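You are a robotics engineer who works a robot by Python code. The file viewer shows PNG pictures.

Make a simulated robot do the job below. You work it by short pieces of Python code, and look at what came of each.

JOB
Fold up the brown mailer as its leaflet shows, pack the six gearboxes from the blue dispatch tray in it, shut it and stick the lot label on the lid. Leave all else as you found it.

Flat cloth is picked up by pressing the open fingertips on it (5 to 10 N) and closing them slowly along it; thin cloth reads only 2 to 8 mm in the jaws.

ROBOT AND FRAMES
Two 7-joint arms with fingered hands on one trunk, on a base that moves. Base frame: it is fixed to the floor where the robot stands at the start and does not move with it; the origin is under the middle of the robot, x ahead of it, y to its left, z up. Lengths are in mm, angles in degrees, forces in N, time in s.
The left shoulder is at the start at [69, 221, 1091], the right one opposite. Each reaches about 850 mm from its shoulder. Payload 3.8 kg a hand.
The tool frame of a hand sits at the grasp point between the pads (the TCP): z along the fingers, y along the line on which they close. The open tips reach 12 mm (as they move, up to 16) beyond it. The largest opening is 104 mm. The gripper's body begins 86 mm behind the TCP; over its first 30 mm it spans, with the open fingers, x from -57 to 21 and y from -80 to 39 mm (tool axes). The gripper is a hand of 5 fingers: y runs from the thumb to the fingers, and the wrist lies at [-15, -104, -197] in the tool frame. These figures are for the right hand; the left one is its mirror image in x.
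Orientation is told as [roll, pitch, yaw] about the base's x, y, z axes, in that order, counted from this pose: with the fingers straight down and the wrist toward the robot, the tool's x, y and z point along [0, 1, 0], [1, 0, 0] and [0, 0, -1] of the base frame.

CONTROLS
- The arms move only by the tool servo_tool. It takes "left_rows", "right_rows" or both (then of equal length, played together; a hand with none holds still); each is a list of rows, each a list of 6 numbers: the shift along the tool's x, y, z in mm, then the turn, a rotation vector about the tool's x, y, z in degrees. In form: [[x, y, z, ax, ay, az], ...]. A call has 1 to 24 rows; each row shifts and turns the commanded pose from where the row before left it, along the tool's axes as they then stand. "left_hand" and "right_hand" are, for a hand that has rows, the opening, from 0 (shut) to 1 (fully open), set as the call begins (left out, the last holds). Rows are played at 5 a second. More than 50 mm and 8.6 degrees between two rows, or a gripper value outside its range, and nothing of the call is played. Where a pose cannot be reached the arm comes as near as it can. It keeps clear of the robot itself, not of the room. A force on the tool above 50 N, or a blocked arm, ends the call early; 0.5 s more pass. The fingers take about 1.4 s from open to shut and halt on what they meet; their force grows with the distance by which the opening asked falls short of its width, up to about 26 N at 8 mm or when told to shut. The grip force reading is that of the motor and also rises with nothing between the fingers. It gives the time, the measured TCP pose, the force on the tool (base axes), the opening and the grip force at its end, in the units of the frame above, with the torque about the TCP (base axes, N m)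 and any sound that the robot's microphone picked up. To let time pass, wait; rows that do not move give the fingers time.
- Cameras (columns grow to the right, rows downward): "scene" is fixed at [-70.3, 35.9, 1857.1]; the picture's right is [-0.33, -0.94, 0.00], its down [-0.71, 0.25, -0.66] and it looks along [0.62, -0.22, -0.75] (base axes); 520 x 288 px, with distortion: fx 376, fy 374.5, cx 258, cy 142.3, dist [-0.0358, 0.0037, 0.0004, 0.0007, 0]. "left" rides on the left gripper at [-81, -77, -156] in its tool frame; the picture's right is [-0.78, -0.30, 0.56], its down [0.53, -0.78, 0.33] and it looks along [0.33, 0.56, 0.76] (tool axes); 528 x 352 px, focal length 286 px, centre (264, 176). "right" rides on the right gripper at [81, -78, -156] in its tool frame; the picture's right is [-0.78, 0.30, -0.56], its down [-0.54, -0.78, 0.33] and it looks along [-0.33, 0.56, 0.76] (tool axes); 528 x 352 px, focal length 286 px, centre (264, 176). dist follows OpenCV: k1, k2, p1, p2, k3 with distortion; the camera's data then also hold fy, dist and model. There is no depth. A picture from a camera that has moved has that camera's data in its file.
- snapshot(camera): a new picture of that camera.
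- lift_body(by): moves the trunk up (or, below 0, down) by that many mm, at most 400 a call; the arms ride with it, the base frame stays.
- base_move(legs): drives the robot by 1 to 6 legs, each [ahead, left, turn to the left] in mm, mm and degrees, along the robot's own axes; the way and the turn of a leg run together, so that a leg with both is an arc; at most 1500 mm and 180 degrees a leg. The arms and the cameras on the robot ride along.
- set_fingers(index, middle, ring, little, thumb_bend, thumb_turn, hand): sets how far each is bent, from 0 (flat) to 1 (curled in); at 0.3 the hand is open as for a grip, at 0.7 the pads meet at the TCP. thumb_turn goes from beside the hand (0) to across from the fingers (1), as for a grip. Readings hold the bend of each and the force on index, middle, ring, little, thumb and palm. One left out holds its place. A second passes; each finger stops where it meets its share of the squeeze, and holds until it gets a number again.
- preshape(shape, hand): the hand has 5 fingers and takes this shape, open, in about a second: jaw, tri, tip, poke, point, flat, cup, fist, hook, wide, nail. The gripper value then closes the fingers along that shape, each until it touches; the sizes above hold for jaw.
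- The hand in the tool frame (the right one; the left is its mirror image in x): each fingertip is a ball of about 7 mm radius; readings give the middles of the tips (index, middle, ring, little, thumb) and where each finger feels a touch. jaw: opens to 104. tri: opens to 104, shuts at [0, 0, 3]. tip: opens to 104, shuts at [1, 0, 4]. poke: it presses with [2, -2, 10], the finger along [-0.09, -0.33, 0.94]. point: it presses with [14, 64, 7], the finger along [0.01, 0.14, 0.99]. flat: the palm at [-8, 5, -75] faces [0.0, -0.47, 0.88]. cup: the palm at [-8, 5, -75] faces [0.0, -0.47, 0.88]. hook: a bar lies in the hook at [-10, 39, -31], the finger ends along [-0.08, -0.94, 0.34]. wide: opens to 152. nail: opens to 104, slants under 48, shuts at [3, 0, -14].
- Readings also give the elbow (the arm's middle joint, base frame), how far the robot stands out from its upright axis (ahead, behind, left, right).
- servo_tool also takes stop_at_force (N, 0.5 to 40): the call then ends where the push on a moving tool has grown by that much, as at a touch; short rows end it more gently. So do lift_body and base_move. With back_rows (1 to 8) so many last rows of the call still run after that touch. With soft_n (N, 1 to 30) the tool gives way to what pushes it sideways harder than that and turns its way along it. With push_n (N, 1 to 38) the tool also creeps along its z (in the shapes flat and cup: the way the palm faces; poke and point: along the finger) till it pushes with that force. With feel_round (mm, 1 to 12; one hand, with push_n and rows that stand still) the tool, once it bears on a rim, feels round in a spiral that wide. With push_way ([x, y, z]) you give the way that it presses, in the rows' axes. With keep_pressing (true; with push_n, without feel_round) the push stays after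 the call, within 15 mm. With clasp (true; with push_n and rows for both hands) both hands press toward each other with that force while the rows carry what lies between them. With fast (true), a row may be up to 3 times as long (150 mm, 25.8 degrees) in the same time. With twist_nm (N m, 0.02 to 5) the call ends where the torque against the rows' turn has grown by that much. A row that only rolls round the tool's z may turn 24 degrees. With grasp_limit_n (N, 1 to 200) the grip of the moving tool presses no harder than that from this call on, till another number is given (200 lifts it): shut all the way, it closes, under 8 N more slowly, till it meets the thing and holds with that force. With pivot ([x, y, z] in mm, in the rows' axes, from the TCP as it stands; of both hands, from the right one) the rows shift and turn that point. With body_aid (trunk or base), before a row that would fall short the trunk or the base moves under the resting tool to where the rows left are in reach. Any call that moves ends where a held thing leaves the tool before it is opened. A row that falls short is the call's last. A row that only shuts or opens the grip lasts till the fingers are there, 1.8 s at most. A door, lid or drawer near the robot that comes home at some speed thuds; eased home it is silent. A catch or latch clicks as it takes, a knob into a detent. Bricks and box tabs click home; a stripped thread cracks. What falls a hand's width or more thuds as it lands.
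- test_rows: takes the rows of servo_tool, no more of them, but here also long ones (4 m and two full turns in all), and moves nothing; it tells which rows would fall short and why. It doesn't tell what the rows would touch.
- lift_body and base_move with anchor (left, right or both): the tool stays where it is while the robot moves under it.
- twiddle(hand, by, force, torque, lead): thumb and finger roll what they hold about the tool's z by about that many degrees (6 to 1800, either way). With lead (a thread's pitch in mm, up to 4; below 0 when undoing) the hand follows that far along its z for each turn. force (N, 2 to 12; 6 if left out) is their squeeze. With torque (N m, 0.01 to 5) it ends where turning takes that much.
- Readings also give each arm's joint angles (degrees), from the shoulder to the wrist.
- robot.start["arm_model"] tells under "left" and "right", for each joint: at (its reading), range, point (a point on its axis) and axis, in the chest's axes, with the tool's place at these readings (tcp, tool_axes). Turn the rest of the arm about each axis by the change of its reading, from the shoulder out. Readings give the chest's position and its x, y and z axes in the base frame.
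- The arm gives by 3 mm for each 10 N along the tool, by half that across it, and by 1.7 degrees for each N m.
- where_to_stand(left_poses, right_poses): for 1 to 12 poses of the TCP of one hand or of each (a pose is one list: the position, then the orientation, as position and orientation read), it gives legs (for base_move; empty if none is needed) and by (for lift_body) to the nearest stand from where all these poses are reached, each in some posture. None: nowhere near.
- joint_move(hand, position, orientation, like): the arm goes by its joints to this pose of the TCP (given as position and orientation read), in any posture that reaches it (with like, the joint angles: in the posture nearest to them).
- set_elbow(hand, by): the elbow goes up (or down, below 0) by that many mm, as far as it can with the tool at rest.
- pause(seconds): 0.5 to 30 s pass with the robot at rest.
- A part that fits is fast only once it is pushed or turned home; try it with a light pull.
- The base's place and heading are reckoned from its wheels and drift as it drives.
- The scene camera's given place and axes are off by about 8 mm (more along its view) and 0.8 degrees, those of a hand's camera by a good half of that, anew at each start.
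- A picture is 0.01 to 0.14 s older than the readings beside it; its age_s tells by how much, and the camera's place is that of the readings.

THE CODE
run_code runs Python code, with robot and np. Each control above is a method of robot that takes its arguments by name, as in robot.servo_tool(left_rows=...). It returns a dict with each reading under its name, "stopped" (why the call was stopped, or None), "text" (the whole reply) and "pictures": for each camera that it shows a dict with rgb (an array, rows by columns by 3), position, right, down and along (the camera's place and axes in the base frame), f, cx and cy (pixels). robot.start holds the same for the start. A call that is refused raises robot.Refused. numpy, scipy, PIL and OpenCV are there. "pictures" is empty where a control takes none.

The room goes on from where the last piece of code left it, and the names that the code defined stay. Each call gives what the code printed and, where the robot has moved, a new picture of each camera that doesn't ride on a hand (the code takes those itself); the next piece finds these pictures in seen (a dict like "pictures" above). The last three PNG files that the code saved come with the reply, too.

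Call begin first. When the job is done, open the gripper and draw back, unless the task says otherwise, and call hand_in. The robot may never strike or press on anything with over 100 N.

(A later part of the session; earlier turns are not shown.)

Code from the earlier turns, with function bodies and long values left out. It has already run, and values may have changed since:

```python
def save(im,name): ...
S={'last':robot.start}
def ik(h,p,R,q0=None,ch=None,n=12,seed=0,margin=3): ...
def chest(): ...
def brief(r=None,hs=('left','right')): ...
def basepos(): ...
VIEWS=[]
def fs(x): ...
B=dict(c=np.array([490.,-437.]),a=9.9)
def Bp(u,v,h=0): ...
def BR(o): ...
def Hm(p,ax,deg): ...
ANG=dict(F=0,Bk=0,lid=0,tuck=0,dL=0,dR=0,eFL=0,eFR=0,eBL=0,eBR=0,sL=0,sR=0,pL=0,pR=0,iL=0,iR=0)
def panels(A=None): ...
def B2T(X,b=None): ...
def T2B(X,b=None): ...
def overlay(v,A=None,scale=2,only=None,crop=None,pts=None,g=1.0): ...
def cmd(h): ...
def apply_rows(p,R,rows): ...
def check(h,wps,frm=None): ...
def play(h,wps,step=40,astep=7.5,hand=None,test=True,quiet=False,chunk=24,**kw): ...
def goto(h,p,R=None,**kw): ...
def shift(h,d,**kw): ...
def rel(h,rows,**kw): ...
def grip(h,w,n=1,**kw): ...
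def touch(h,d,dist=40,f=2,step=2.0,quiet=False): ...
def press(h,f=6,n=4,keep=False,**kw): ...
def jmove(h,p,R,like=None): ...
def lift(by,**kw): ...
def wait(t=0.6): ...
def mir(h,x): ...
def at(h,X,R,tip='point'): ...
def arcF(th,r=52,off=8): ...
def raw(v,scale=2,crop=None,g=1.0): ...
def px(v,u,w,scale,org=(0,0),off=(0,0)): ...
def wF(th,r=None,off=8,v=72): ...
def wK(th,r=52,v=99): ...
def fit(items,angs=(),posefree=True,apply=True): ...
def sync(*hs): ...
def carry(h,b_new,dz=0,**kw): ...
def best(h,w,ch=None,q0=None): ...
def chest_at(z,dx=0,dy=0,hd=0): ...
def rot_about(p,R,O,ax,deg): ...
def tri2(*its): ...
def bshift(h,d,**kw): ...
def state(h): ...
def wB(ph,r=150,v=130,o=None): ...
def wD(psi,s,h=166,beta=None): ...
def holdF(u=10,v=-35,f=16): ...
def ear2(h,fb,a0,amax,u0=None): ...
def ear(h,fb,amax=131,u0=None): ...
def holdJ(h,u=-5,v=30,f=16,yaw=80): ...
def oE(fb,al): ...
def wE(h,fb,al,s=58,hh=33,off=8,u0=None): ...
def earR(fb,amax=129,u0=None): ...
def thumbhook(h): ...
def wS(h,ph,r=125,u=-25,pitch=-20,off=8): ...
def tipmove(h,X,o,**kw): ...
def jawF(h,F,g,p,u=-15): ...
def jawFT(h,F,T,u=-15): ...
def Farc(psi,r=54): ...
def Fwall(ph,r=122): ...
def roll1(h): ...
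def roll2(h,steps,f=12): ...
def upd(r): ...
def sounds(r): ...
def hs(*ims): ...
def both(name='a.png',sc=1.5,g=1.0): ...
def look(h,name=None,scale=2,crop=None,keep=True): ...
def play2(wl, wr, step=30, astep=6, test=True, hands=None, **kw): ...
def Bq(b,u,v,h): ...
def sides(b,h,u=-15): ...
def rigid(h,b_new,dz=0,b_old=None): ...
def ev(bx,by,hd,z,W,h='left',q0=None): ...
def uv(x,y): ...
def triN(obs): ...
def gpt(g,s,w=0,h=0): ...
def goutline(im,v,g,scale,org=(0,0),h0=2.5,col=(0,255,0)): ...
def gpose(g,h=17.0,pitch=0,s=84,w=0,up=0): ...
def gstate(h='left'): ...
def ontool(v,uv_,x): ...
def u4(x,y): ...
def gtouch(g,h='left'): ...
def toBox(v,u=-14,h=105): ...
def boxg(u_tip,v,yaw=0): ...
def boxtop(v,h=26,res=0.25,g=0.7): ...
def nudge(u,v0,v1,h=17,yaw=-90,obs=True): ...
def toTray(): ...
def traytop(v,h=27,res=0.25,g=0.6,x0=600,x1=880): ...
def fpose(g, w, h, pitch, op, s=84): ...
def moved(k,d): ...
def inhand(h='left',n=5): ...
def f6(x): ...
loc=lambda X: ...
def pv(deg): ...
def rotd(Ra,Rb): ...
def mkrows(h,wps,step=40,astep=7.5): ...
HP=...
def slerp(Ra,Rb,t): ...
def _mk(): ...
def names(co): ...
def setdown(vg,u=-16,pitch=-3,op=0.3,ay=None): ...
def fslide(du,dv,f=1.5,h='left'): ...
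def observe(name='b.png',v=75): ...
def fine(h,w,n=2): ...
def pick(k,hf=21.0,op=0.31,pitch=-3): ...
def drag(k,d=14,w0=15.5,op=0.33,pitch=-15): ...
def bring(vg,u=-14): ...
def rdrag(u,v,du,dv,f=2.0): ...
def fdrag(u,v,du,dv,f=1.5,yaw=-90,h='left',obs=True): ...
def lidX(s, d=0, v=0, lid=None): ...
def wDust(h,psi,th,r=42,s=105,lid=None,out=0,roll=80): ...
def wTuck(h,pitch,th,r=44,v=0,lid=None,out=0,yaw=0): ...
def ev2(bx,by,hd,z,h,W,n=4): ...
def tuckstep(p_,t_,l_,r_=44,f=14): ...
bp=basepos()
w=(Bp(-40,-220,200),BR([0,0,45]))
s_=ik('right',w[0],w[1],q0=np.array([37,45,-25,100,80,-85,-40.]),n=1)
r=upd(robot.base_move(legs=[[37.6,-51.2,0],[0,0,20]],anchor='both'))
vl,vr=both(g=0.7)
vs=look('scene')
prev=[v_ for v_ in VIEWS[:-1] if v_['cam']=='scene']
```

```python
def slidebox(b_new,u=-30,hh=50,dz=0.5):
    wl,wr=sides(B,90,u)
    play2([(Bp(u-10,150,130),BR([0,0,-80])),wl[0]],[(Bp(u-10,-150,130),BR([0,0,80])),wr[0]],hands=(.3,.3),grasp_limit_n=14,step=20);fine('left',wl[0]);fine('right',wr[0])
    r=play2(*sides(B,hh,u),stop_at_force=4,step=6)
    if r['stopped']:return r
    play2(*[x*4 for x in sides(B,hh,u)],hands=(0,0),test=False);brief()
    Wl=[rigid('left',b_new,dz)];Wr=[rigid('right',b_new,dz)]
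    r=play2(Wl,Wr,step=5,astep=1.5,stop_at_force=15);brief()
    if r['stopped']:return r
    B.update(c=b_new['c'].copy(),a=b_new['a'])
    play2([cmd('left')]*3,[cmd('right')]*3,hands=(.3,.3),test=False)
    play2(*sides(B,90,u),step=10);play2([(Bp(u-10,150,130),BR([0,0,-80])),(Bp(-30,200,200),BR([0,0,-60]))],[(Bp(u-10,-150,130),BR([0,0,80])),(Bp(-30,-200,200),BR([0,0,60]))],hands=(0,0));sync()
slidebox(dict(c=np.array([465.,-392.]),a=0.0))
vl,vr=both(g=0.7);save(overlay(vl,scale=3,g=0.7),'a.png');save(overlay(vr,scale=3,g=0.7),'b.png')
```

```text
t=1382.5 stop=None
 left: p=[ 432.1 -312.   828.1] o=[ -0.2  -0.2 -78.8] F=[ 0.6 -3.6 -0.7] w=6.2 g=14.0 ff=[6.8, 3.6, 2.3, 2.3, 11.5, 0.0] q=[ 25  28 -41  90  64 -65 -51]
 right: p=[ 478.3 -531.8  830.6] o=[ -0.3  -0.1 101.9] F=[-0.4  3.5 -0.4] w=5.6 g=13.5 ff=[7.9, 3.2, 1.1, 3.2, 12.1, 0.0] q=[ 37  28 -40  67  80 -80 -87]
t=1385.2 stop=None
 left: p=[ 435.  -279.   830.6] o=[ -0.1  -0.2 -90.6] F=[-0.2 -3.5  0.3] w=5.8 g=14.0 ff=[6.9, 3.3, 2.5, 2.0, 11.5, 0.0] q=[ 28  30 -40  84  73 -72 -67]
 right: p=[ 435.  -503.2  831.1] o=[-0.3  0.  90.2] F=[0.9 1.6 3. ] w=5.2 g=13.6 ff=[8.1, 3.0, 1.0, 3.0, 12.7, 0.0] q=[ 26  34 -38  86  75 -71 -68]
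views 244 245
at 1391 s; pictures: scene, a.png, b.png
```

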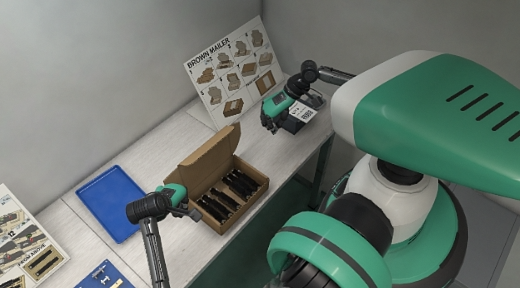

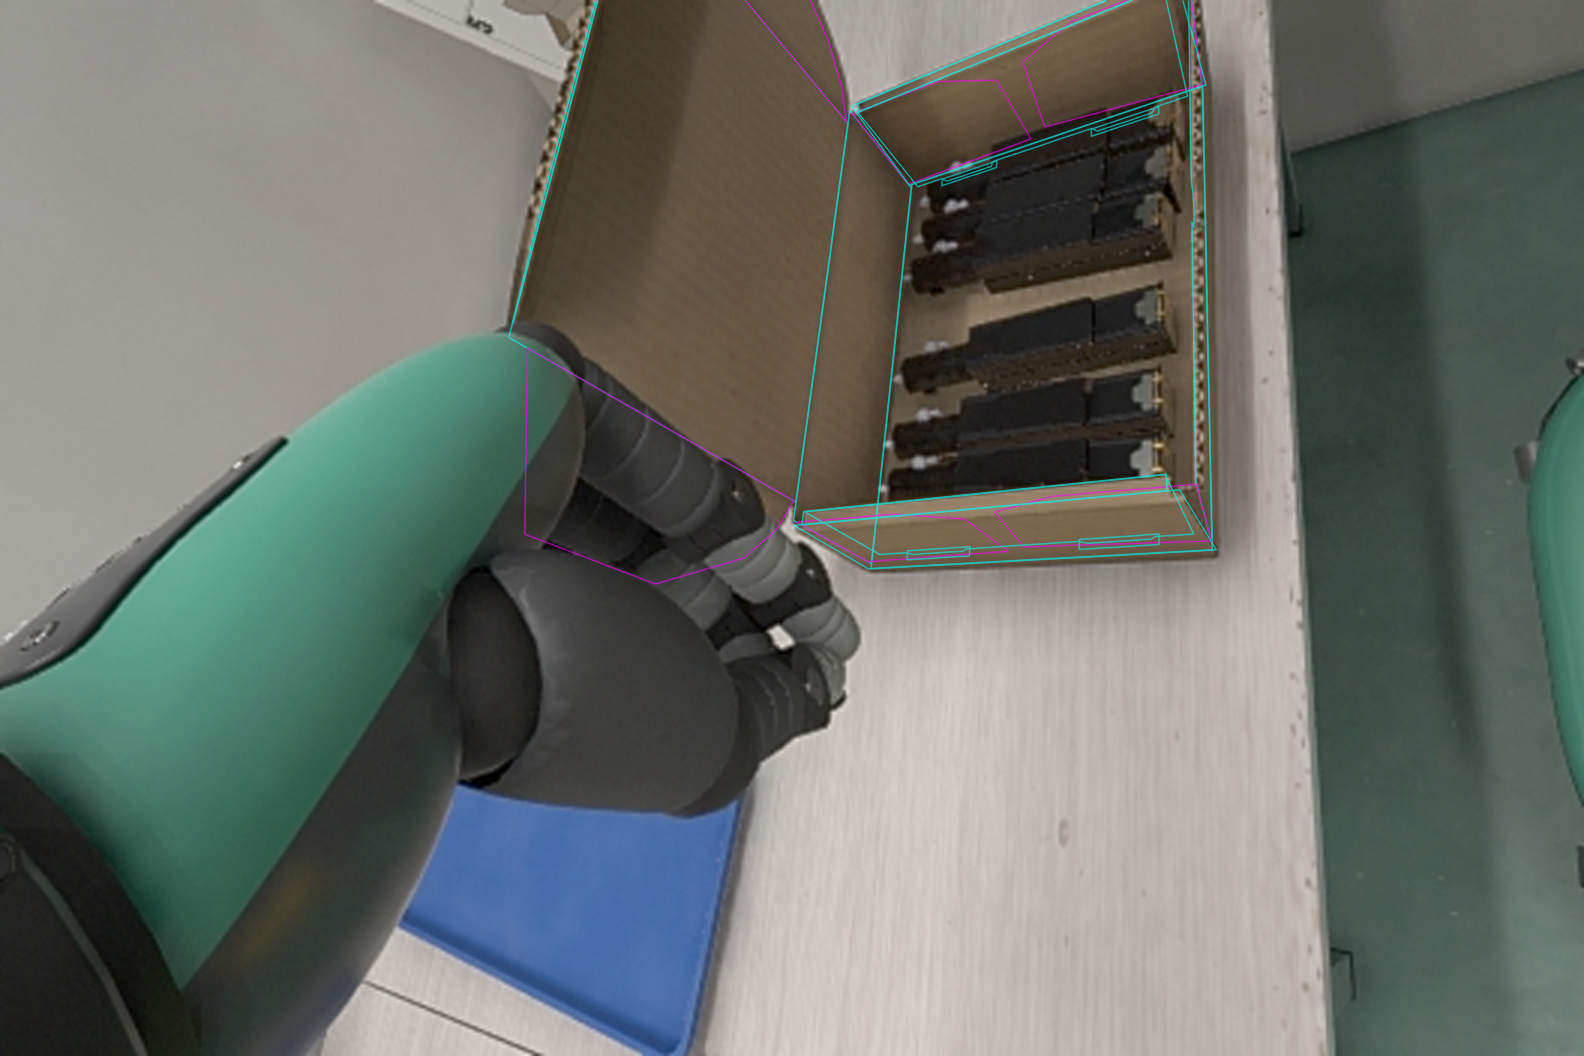

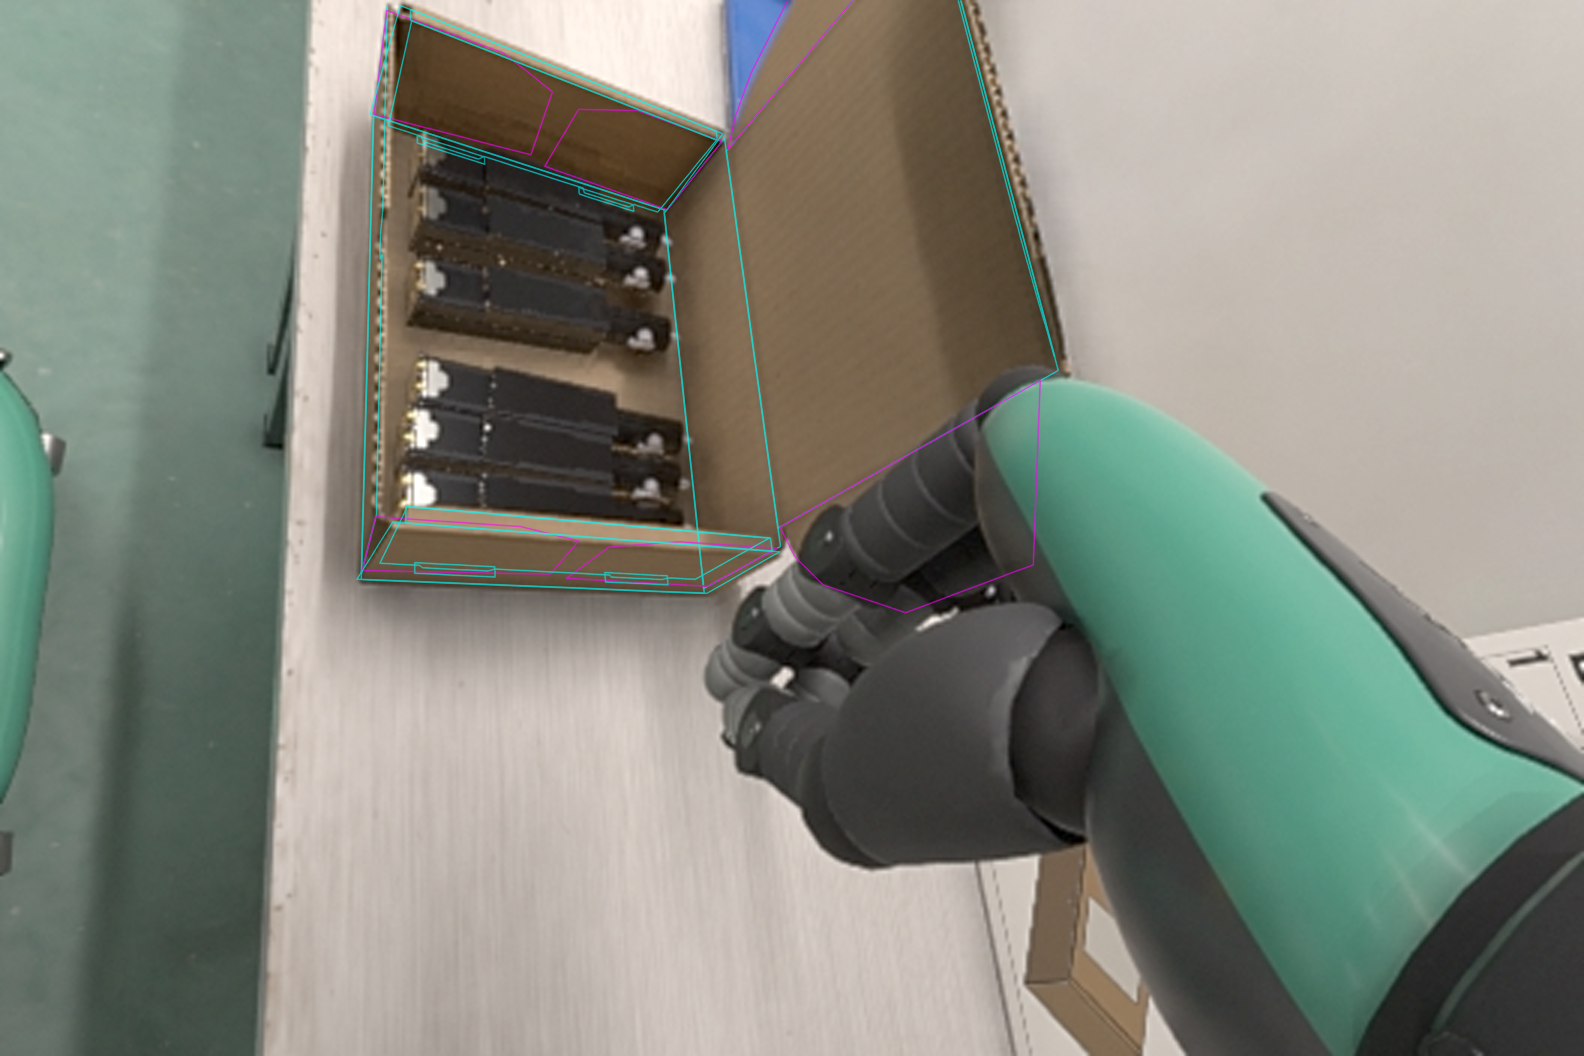

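```python
save(boxtop(vl,27),'a.png');save(boxtop(vr,27),'b.png')
```

```text
at 1391 s; pictures: a.png, b.png
```

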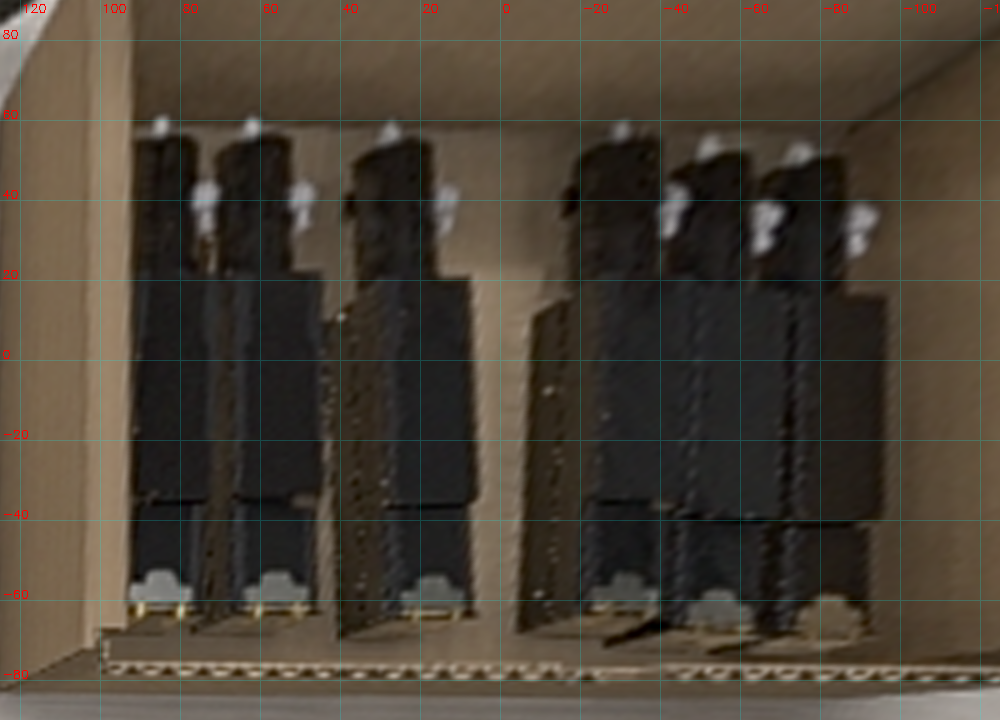

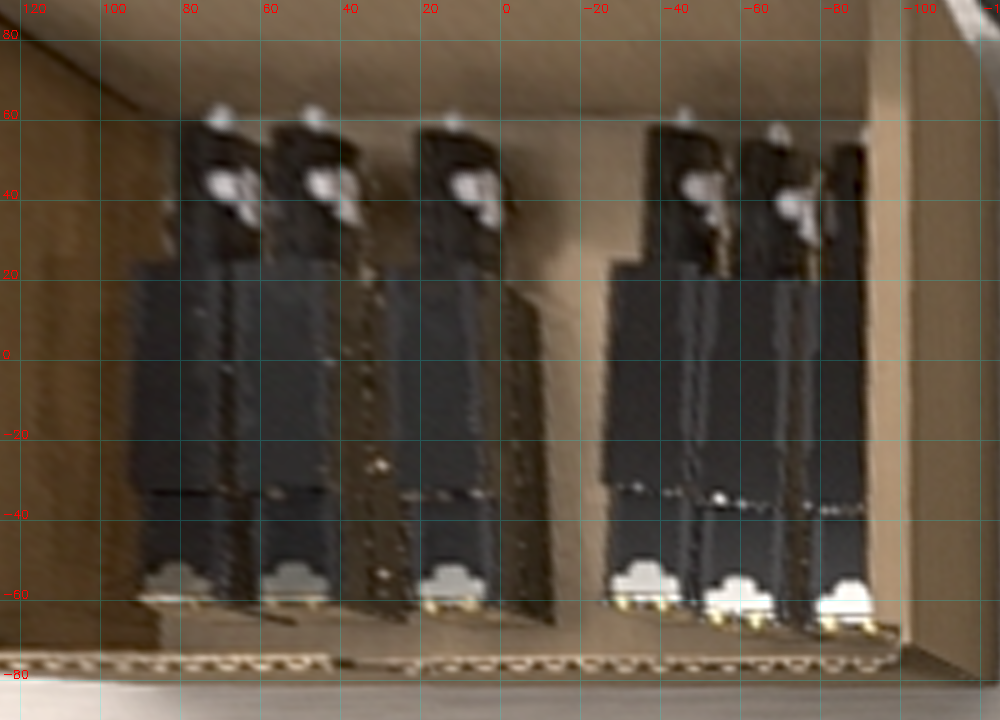

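```python
LID0=ANG['lid']
WW={}
for h in ('left','right'):
    sg=1 if h=='left' else -1
    WW[h]=[(Bp(-20,sg*240,210),BR([-15*sg,0,-25*sg])),(Bp(10,sg*250,200),BR([-50*sg,0,5*sg])),(Bp(55,sg*235,180),BR([-80*sg,0,15*sg])),wDust(h,15,0,r=95)]
    print(h,check(h,WW[h]+[wDust(h,15,0,r=44),wDust(h,30,5),wDust(h,45,25),wDust(h,65,65),wDust(h,75,105)]))
    q=S['last'][h+'_joint angles']
    for w in WW[h]+[wDust(h,15,0,r=44),wDust(h,45,25),wDust(h,75,105)]:
        X=T2B(w[0]+(HP[:13]*[sg,1,1])@w[1].T);b=best(h,w,q0=q);q=b[1] if b else q
        print('   min h',X[:,2].min().round(0),'min |v|',(sg*X[:,1]).min().round(0),b)
```

```text
left (True, 'every row is in reach\nleft fingertips at the last pose, as now bent (base frame): [[588.0, 18.0, 959.0], [585.0, 13.0, 942.0], [579.0, 14.0, 926.0], [565.0, 10.0, 914.0], [587.0, 9.0, 953.0]]')
   min h 198.0 min |v| 211.0 (30, [11, 50, -9, 114, 67, -70, 4])
   min h 181.0 min |v| 241.0 (38, [-2, 36, 6, 106, 75, -56, 19])
   min h 130.0 min |v| 224.0 (39, [2, 16, 12, 87, 94, -51, 2])
   min h 121.0 min |v| 191.0 (36, [7, 13, 8, 83, 92, -48, 1])
   min h 121.0 min |v| 140.0 (32, [6, 9, 4, 86, 87, -43, 3])
   min h 122.0 min |v| 136.0 (3, [-10, -20, 10, 104, 55, -23, 10])
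   min h 123.0 min |v| 43.0 (3, [-15, -20, -17, 99, 77, 35, -13])
right (True, 'every row is in reach\nright fingertips at the last pose, as now bent (base frame): [[691.0, -147.0, 960.0], [686.0, -148.0, 942.0], [684.0, -155.0, 926.0], [676.0, -166.0, 913.0], [683.0, -145.0, 953.0]]')
   min h 198.0 min |v| 211.0 (31, [6, 57, -6, 113, 73, -65, 2])
   min h 181.0 min |v| 241.0 (39, [-6, 42, 8, 105, 82, -52, 17])
   min h 130.0 min |v| 224.0 (44, [0, 21, 12, 86, 100, -50, 0])
   min h 121.0 min |v| 191.0 (41, [5, 18, 8, 82, 98, -47, -1])
   min h 121.0 min |v| 140.0 (38, [4, 15, 4, 86, 93, -42, 2])
   min h 122.0 min |v| 136.0 (5, [-10, -18, 13, 105, 57, -24, 11])
   min h 123.0 min |v| 43.0 (3, [-17, -20, -13, 102, 78, 31, -14])
at 1391 s; pictures: scene
```

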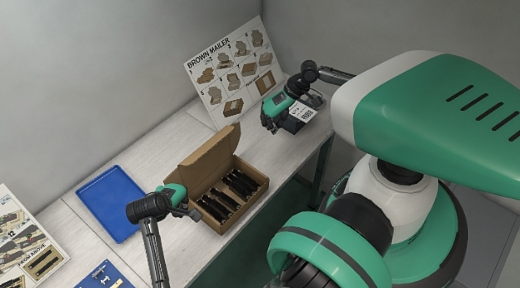

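```python
r=play2(WW['left'],WW['right'],hands=(.35,.35),grasp_limit_n=200,step=20,astep=5,stop_at_force=8)
for h in ('left','right'):fine(h,WW[h][-1])
vl,vr=both(g=0.7);save(overlay(vl,scale=3,g=0.7),'a.png');save(overlay(vr,scale=3,g=0.7),'b.png');brief()
```

```text
views 246 247
t=1403.2 stop=None
 left: p=[ 548.2 -190.5  952.7] o=[-80.   0.  15.] F=[ 0.8  0.1 -0.3] w=35.7 g=0.1 ff=[0.1, 0.0, 0.1, 0.1, 0.0, 0.0] q=[  6  17   4  83  96 -45   0]
 right: p=[ 547.  -595.6  951.9] o=[ 80.2   0.1 -15.1] F=[ 0.5 -0.3  0.1] w=33.6 g=0.1 ff=[0.0, 0.0, 0.0, 0.0, 0.0, 0.0] q=[  5  22   4  82 103 -43  -1]
at 1403 s; pictures: scene, a.png, b.png
```

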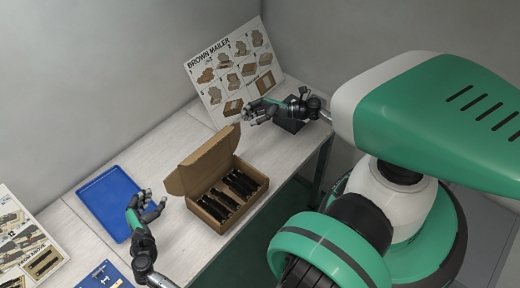

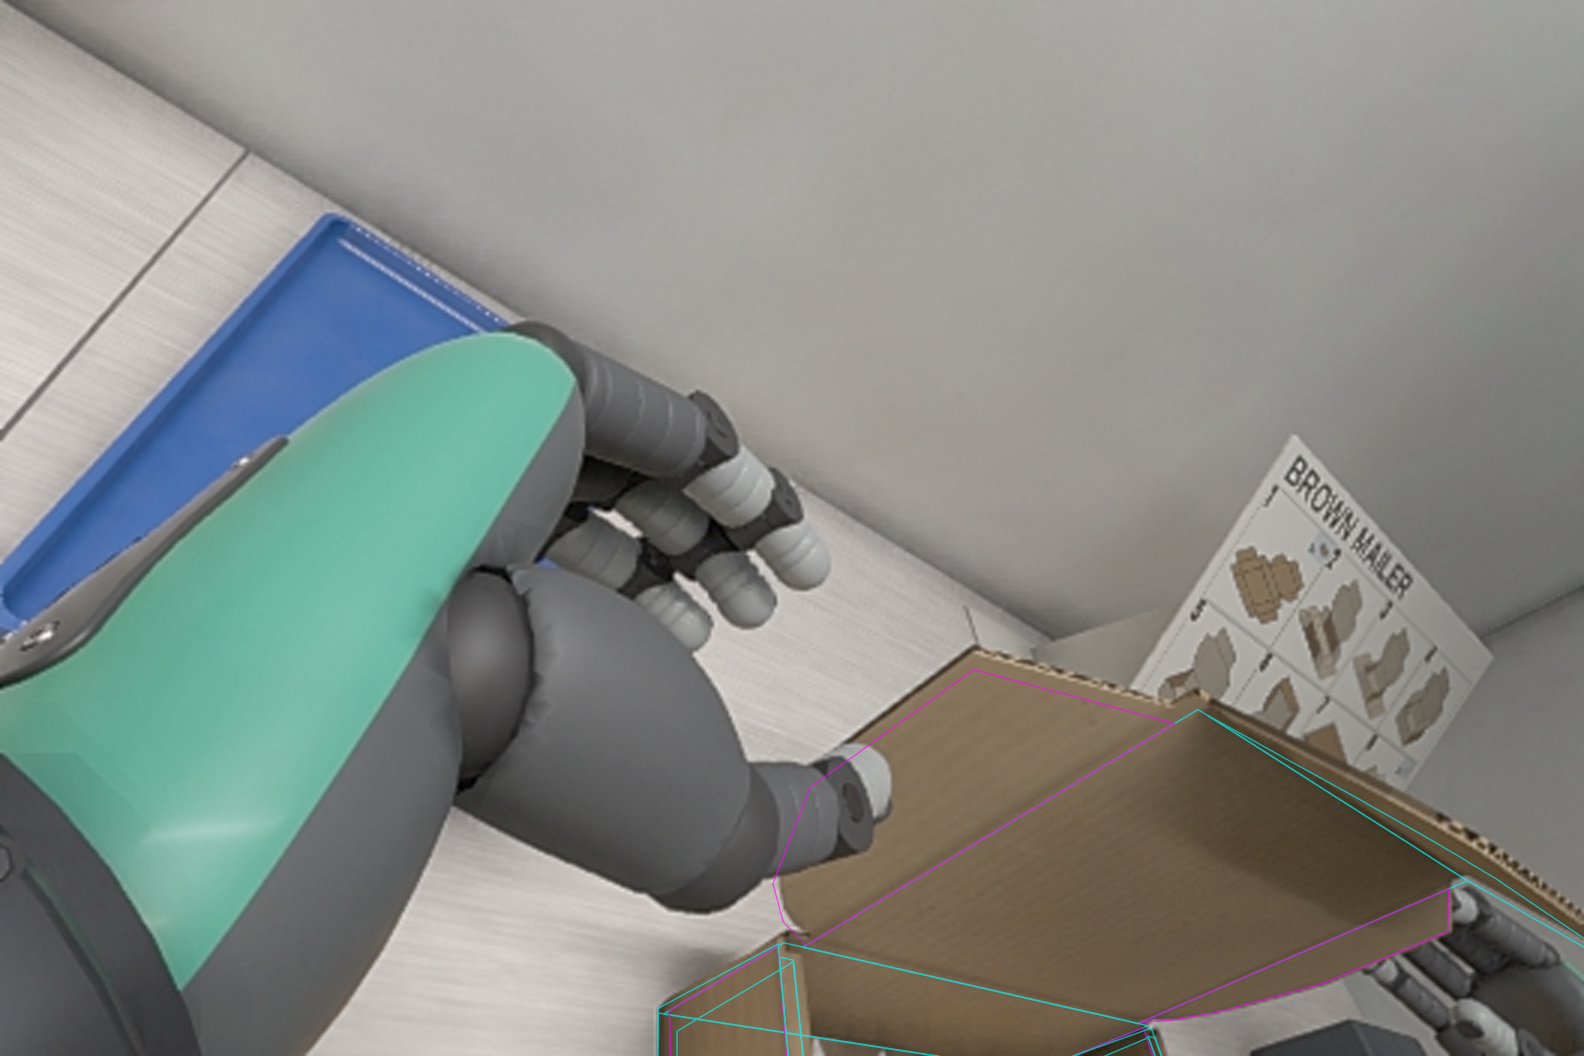

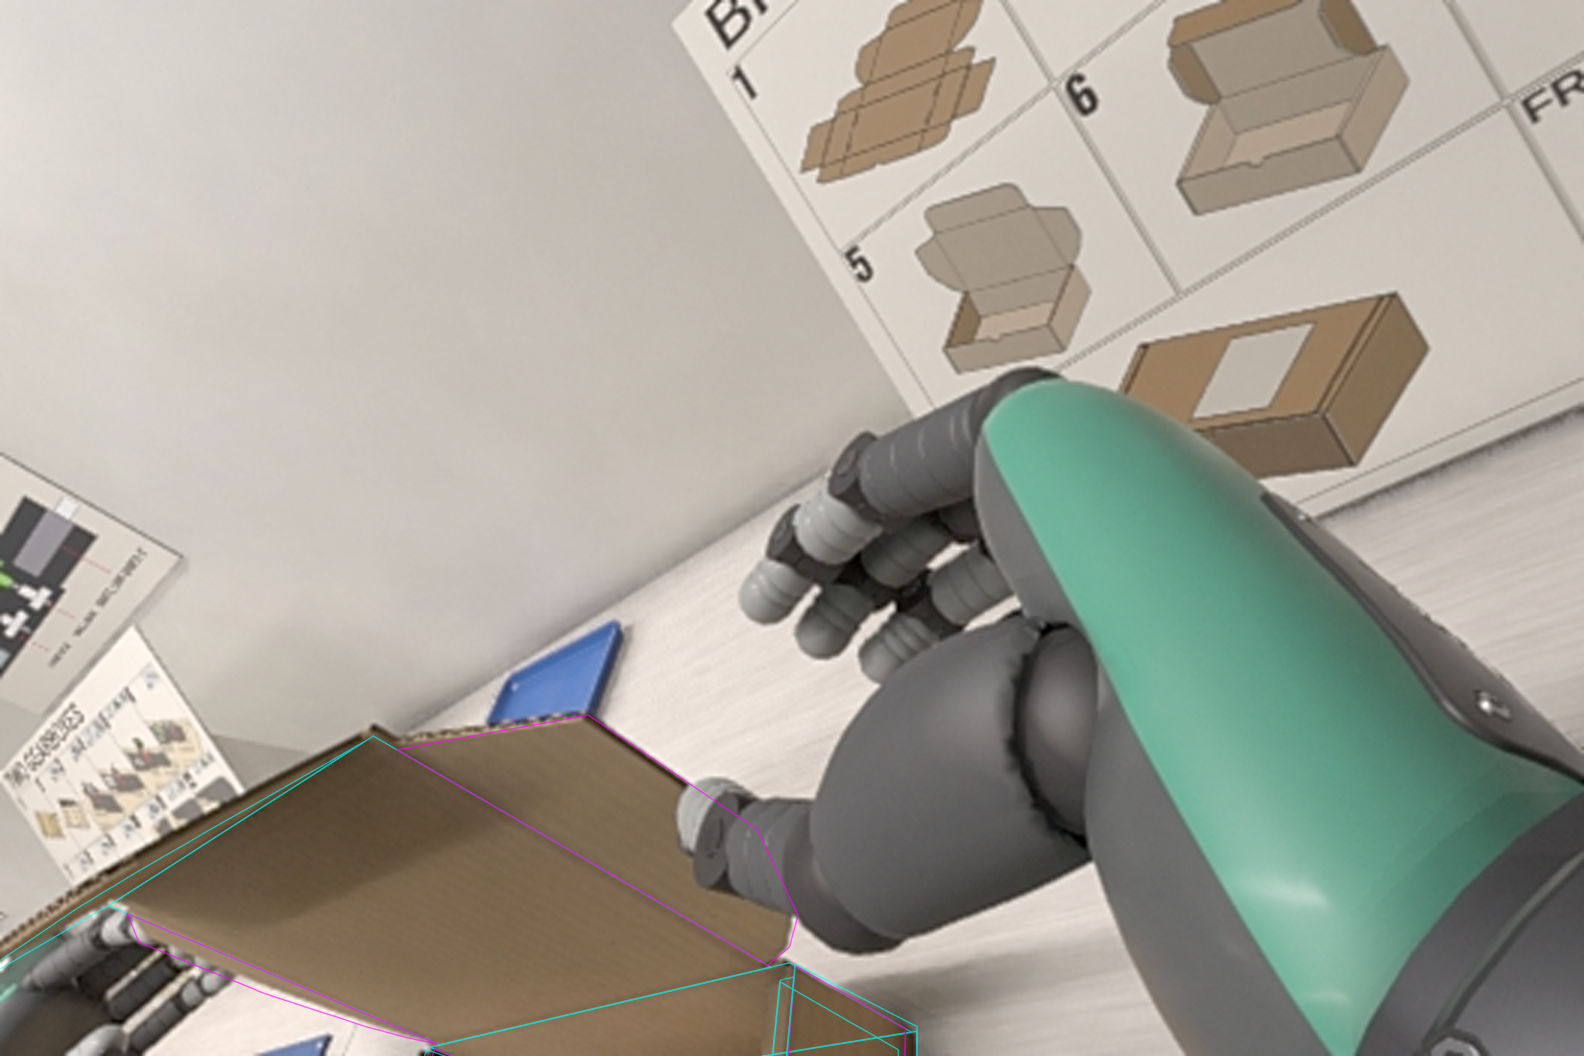

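```python
r=play2([wDust('left',15,-5,r=41)],[wDust('right',15,-2,r=41)],step=6,stop_at_force=4)
def st2():
    for h in ('left','right'):print('  ',h[0],end='');state(h)
def duststep(psi,th,l_=0,f=14,r_=41,dl=0):
    r=play2([wDust('left',psi,th+dl,r=r_,lid=LID0+l_)],[wDust('right',psi,th,r=r_,lid=LID0+l_)],step=3,astep=3,test=False,stop_at_force=f);print(psi,th);st2();return r
if not r['stopped']:
    play2([cmd('left')]*5,[cmd('right')]*5,hands=(0,0),test=False);st2()
    for psi,th,dl in ((30,5,-2),(43,17,0)):
        r=duststep(psi,th,dl=dl)
        if r['stopped']:break
def views2(A=None,sc=2):
    vl=look('left');vr=look('right');vs=look('scene');save(hs(overlay(vl,A,scale=1.5,g=0.7),overlay(vr,A,scale=1.5,g=0.7)),'a.png');save(overlay(vs,A,scale=6,crop=(130,90,300,260),g=0.7),'b.png');return vl,vr,vs
vl,vr,vs=views2({'dL':th,'dR':th})
```

```text
l  F [-0.7 -2.6 -0.1] ff [14.4, 6.2, 2.9, 0.0, 23.7, 0.0] touch [[92.0, 144.0, 177.0], [90.0, 148.0, 160.0], [87.0, 155.0, 145.0], None, [88.0, 145.0, 171.0]] tips [[96.0, 144.0, 177.0], [94.0, 148.0, 160.0], [84.0, 144.0, 172.0]]
   r  F [0.4 2.5 1.1] ff [13.9, 5.7, 3.8, 0.0, 23.3, 0.1] touch [[87.0, -145.0, 178.0], [85.0, -148.0, 162.0], [82.0, -152.0, 145.0], None, [84.0, -145.0, 173.0]] tips [[92.0, -145.0, 178.0], [89.0, -148.0, 162.0], [80.0, -145.0, 172.0]]
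30 5
   l  F [-0.4 -4.3  0.2] ff [13.3, 6.7, 3.1, 0.2, 23.9, 0.1] touch [[85.0, 146.0, 176.0], [83.0, 148.0, 162.0], [80.0, 153.0, 147.0], None, [82.0, 144.0, 172.0]] tips [[90.0, 145.0, 176.0], [87.0, 149.0, 161.0], [77.0, 142.0, 173.0]]
   r  F [0.5 3.  0.6] ff [13.6, 5.4, 4.6, 0.0, 24.1, 0.1] touch [[83.0, -144.0, 177.0], [80.0, -147.0, 159.0], [77.0, -151.0, 145.0], None, [79.0, -142.0, 170.0]] tips [[86.0, -145.0, 177.0], [84.0, -149.0, 159.0], [75.0, -142.0, 171.0]]
43 17
   l  F [ 1.4 -4.5  4.3] ff [13.7, 6.6, 4.4, 1.7, 25.7, 0.0] touch [[74.0, 146.0, 177.0], [72.0, 147.0, 164.0], [68.0, 153.0, 147.0], [61.0, 158.0, 134.0], [71.0, 142.0, 173.0]] tips [[77.0, 147.0, 176.0], [75.0, 149.0, 163.0], [67.0, 141.0, 174.0]]
   r  F [1.  5.2 0. ] ff [12.9, 6.0, 6.0, 0.1, 26.5, 0.0] touch [[72.0, -144.0, 181.0], [70.0, -146.0, 162.0], [66.0, -150.0, 148.0], None, [71.0, -141.0, 173.0]] tips [[77.0, -145.0, 180.0], [75.0, -148.0, 163.0], [66.0, -140.0, 174.0]]
at 1412 s; pictures: scene, a.png, b.png
```

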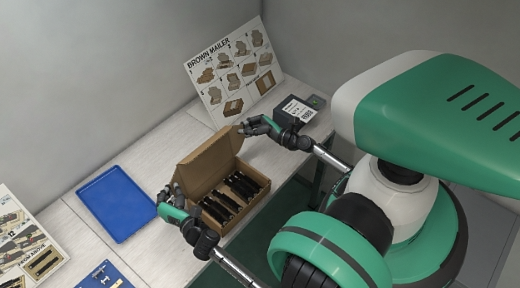

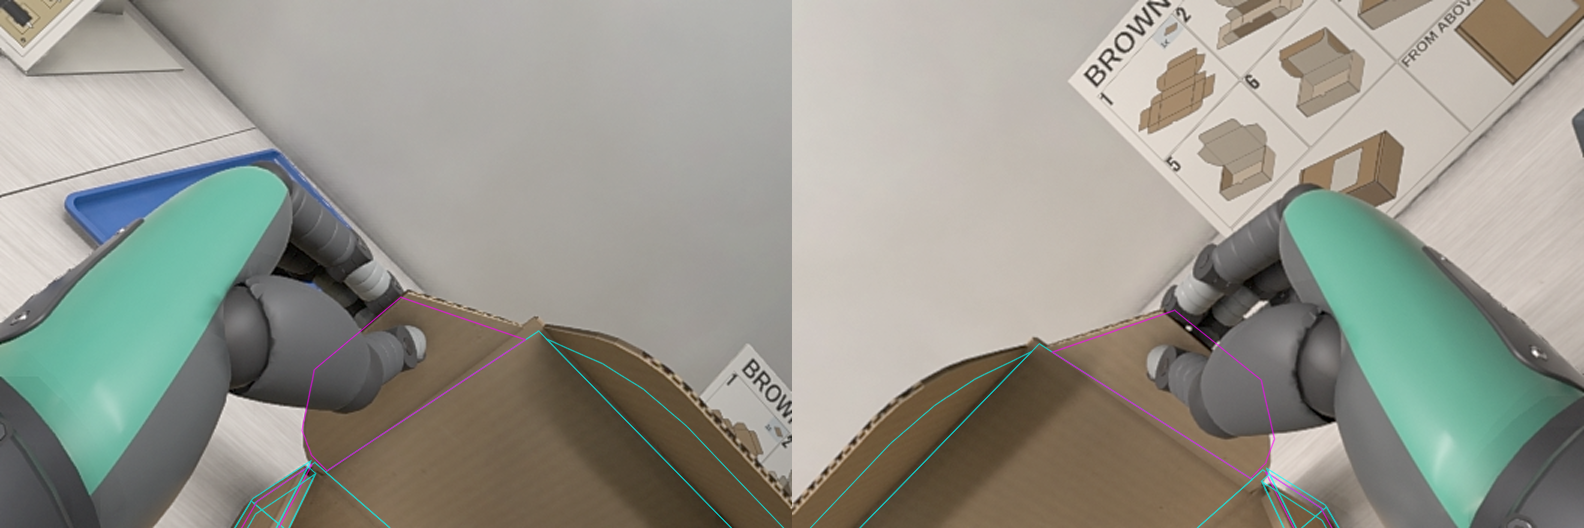

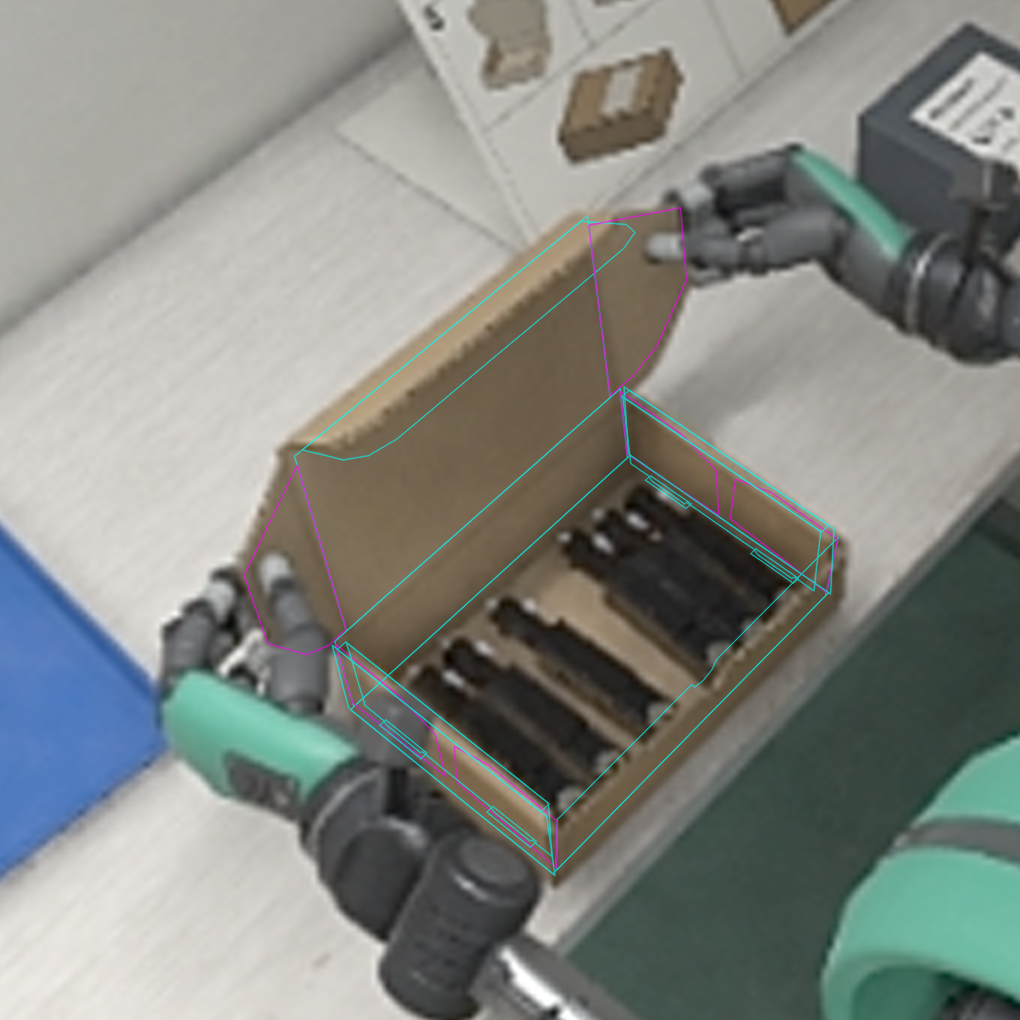

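```python
for psi,th in ((52,35),(58,53),(62,70)):
    r=duststep(psi,th)
    if r['stopped']:break
vl,vr,vs=views2({'dL':th,'dR':th})
```

```text
52 35
   l  F [ 2.2 -0.1  2.8] ff [12.7, 7.5, 5.8, 1.1, 25.5, 0.1] touch [[62.0, 142.0, 178.0], [59.0, 144.0, 162.0], [55.0, 147.0, 147.0], [47.0, 154.0, 134.0], [59.0, 140.0, 174.0]] tips [[64.0, 145.0, 177.0], [61.0, 147.0, 163.0], [55.0, 137.0, 174.0]]
   r  F [-0.3 -1.4  0.2] ff [11.8, 6.2, 7.2, 1.0, 24.2, 0.1] touch [[61.0, -140.0, 180.0], [58.0, -141.0, 163.0], [54.0, -146.0, 149.0], [48.0, -150.0, 134.0], [59.0, -136.0, 172.0]] tips [[65.0, -142.0, 179.0], [63.0, -143.0, 162.0], [55.0, -135.0, 173.0]]
58 53
   l  F [0.6 4.4 4. ] ff [13.4, 7.8, 4.9, 1.3, 23.2, 0.2] touch [[53.0, 134.0, 178.0], [50.0, 136.0, 164.0], [45.0, 139.0, 149.0], [37.0, 144.0, 136.0], [51.0, 131.0, 174.0]] tips [[55.0, 137.0, 178.0], [52.0, 139.0, 164.0], [47.0, 128.0, 175.0]]
   r  F [-1.  -4.1  3. ] ff [12.6, 7.1, 3.9, 1.3, 21.3, 0.0] touch [[53.0, -132.0, 180.0], [50.0, -132.0, 164.0], [42.0, -137.0, 148.0], [36.0, -141.0, 137.0], [50.0, -128.0, 174.0]] tips [[55.0, -134.0, 180.0], [53.0, -135.0, 163.0], [46.0, -126.0, 174.0]]
62 70
   l  F [0.4 3.7 2. ] ff [15.7, 8.3, 4.1, 0.2, 23.4, 0.0] touch [[47.0, 123.0, 179.0], [43.0, 123.0, 166.0], [37.0, 125.0, 150.0], None, [42.0, 120.0, 176.0]] tips [[48.0, 127.0, 178.0], [46.0, 127.0, 166.0], [41.0, 117.0, 176.0]]
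   r  F [-1.9 -4.8  3.6] ff [13.6, 7.7, 1.9, 0.4, 20.0, 0.0] touch [[47.0, -121.0, 180.0], [44.0, -122.0, 165.0], [36.0, -125.0, 150.0], [27.0, -128.0, 137.0], [43.0, -120.0, 175.0]] tips [[49.0, -126.0, 180.0], [47.0, -127.0, 163.0], [41.0, -115.0, 175.0]]
at 1419 s; pictures: scene, a.png, b.png
```

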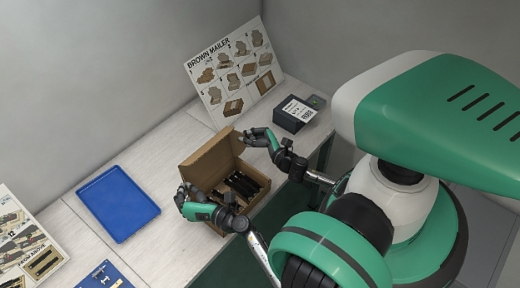

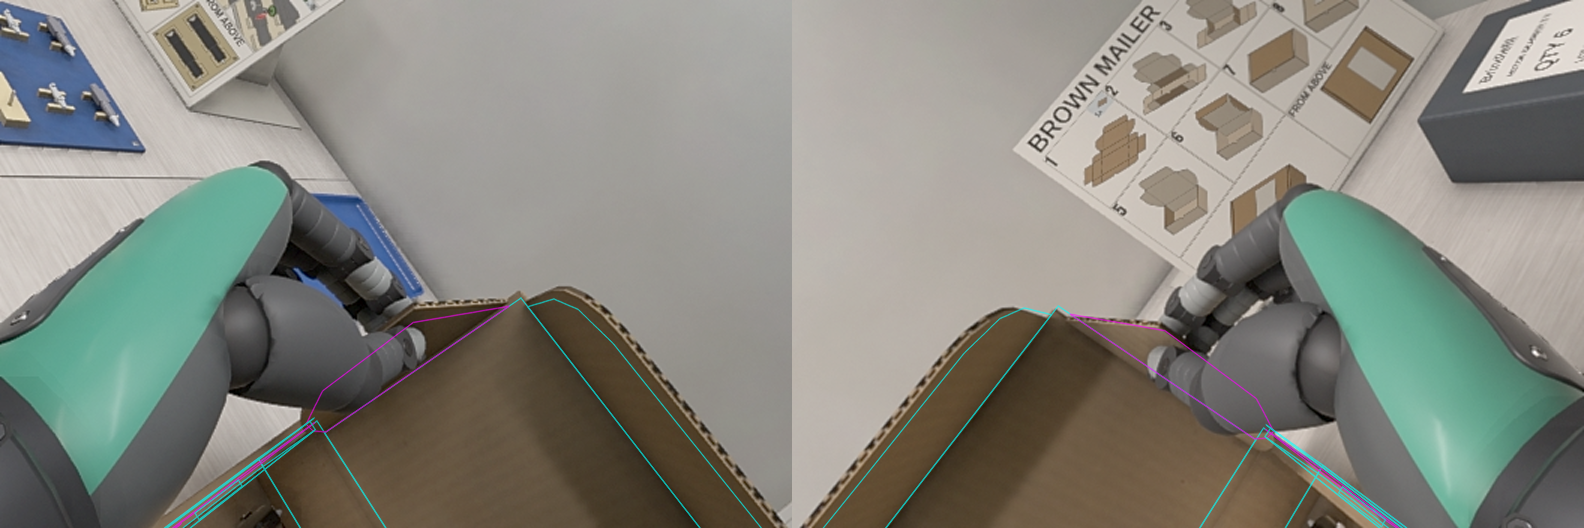

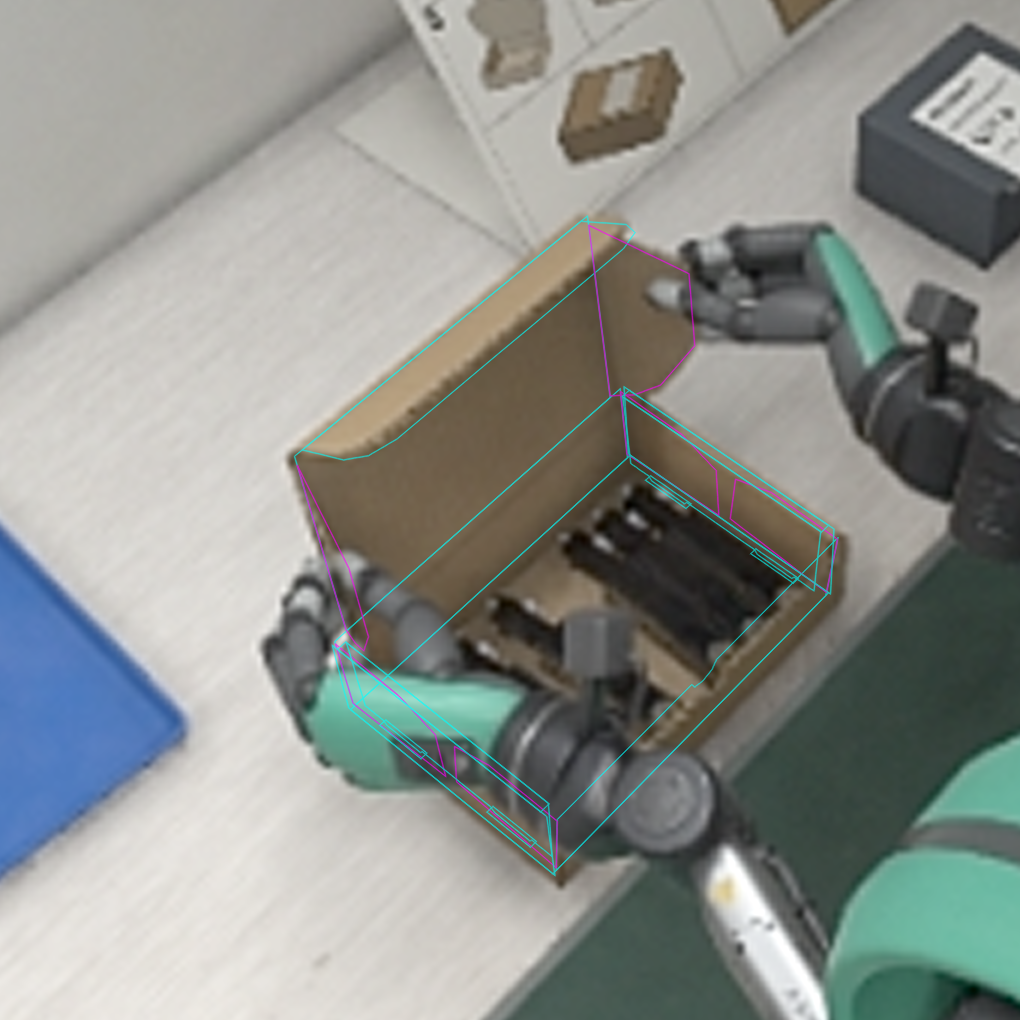

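```python
r=duststep(64,82)
def wPad(h,psi,th,op,r=40,s=105,lid=None,out=5.0,roll=84):
    sg=1 if h=='left' else -1;t=np.radians(th)
    X=lidX(s,r*np.sin(t)-out*np.cos(t),sg*(104+r*np.cos(t)+out*np.sin(t)),lid)
    return at(h,Bp(*X),BR([-roll*sg,0,psi*sg]),[0,7+52*op,3.7])
def padstep(psi,th,op,f=12,n=1,**kw):
    r=play2([wPad('left',psi,th,op,**kw)],[wPad('right',psi,th,op,**kw)],hands=(op,op),step=3,astep=3,test=False,stop_at_force=f);print(psi,th,op);st2();return r
if not r['stopped']:
    for psi,th,op in ((64,82,.1),(62,86,.22),(60,96,.22),(60,105,.22)):
        r=padstep(psi,th,op)
        if r['stopped']:break
vl,vr,vs=views2({'dL':th,'dR':th})
```

```text
64 82
   l  F [-0.4  4.7  3.3] ff [17.8, 8.8, 3.5, 0.0, 23.8, 0.0] touch [[44.0, 115.0, 177.0], [42.0, 115.0, 167.0], [36.0, 116.0, 149.0], None, [39.0, 112.0, 175.0]] tips [[46.0, 119.0, 177.0], [43.0, 119.0, 166.0], [38.0, 107.0, 174.0]]
   r  F [-0.6 -4.9  2. ] ff [15.6, 9.4, 0.8, 0.0, 20.8, 0.1] touch [[44.0, -114.0, 180.0], [42.0, -113.0, 165.0], [34.0, -116.0, 150.0], None, [39.0, -111.0, 174.0]] tips [[45.0, -118.0, 180.0], [43.0, -119.0, 163.0], [38.0, -107.0, 175.0]]
64 82 0.1
   l  F [-0.4  2.1  1.1] ff [1.9, 1.9, 0.4, 0.0, 0.1, 0.0] touch [[44.0, 112.0, 172.0], [42.0, 113.0, 167.0], [35.0, 111.0, 147.0], None, None] tips [[45.0, 116.0, 176.0], [43.0, 117.0, 163.0], [34.0, 97.0, 173.0]]
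   r  F [-1.3 -2.5  0.6] ff [0.8, 1.4, 0.1, 0.0, 0.0, 0.1] touch [[43.0, -110.0, 178.0], [41.0, -110.0, 163.0], None, None, None] tips [[43.0, -116.0, 178.0], [41.0, -117.0, 163.0], [33.0, -94.0, 174.0]]
62 86 0.22
   l  F [-0.8  2.9  0.6] ff [1.7, 0.6, 0.0, 0.1, 0.0, 0.0] touch [[46.0, 109.0, 180.0], [43.0, 109.0, 164.0], None, None, None] tips [[46.0, 114.0, 180.0], [44.0, 115.0, 163.0], [26.0, 80.0, 174.0]]
   r  F [-0.2 -1.6  1.5] ff [0.9, 1.5, 0.0, 0.0, 0.1, 0.0] touch [[45.0, -107.0, 178.0], [44.0, -107.0, 161.0], None, None, None] tips [[45.0, -112.0, 178.0], [43.0, -113.0, 161.0], [27.0, -79.0, 172.0]]
60 96 0.22
   l  F [ 0.2  3.2 -0.8] ff [0.6, 2.1, 0.1, 0.0, 0.1, 0.0] touch [[45.0, 101.0, 178.0], [49.0, 102.0, 165.0], None, None, None] tips [[44.0, 107.0, 178.0], [43.0, 107.0, 161.0], [24.0, 75.0, 173.0]]
   r  F [ 0.7 -3.  -0.2] ff [0.9, 1.8, 0.0, 0.0, 0.0, 0.1] touch [[45.0, -98.0, 180.0], [48.0, -98.0, 166.0], None, None, None] tips [[45.0, -104.0, 180.0], [43.0, -105.0, 163.0], [25.0, -72.0, 173.0]]
60 105 0.22
   l  F [-0.2  3.4 -0.7] ff [0.7, 2.1, 0.0, 0.0, 0.0, 0.0] touch [[47.0, 94.0, 180.0], [48.0, 95.0, 167.0], None, None, None] tips [[45.0, 100.0, 180.0], [42.0, 101.0, 163.0], [24.0, 68.0, 174.0]]
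   r  F [ 0.  -2.8  0.7] ff [0.0, 2.8, 0.1, 0.0, 0.0, 0.0] touch [None, [50.0, -93.0, 166.0], None, None, None] tips [[45.0, -98.0, 180.0], [42.0, -99.0, 162.0], [25.0, -66.0, 173.0]]
at 1425 s; pictures: scene, a.png, b.png
```

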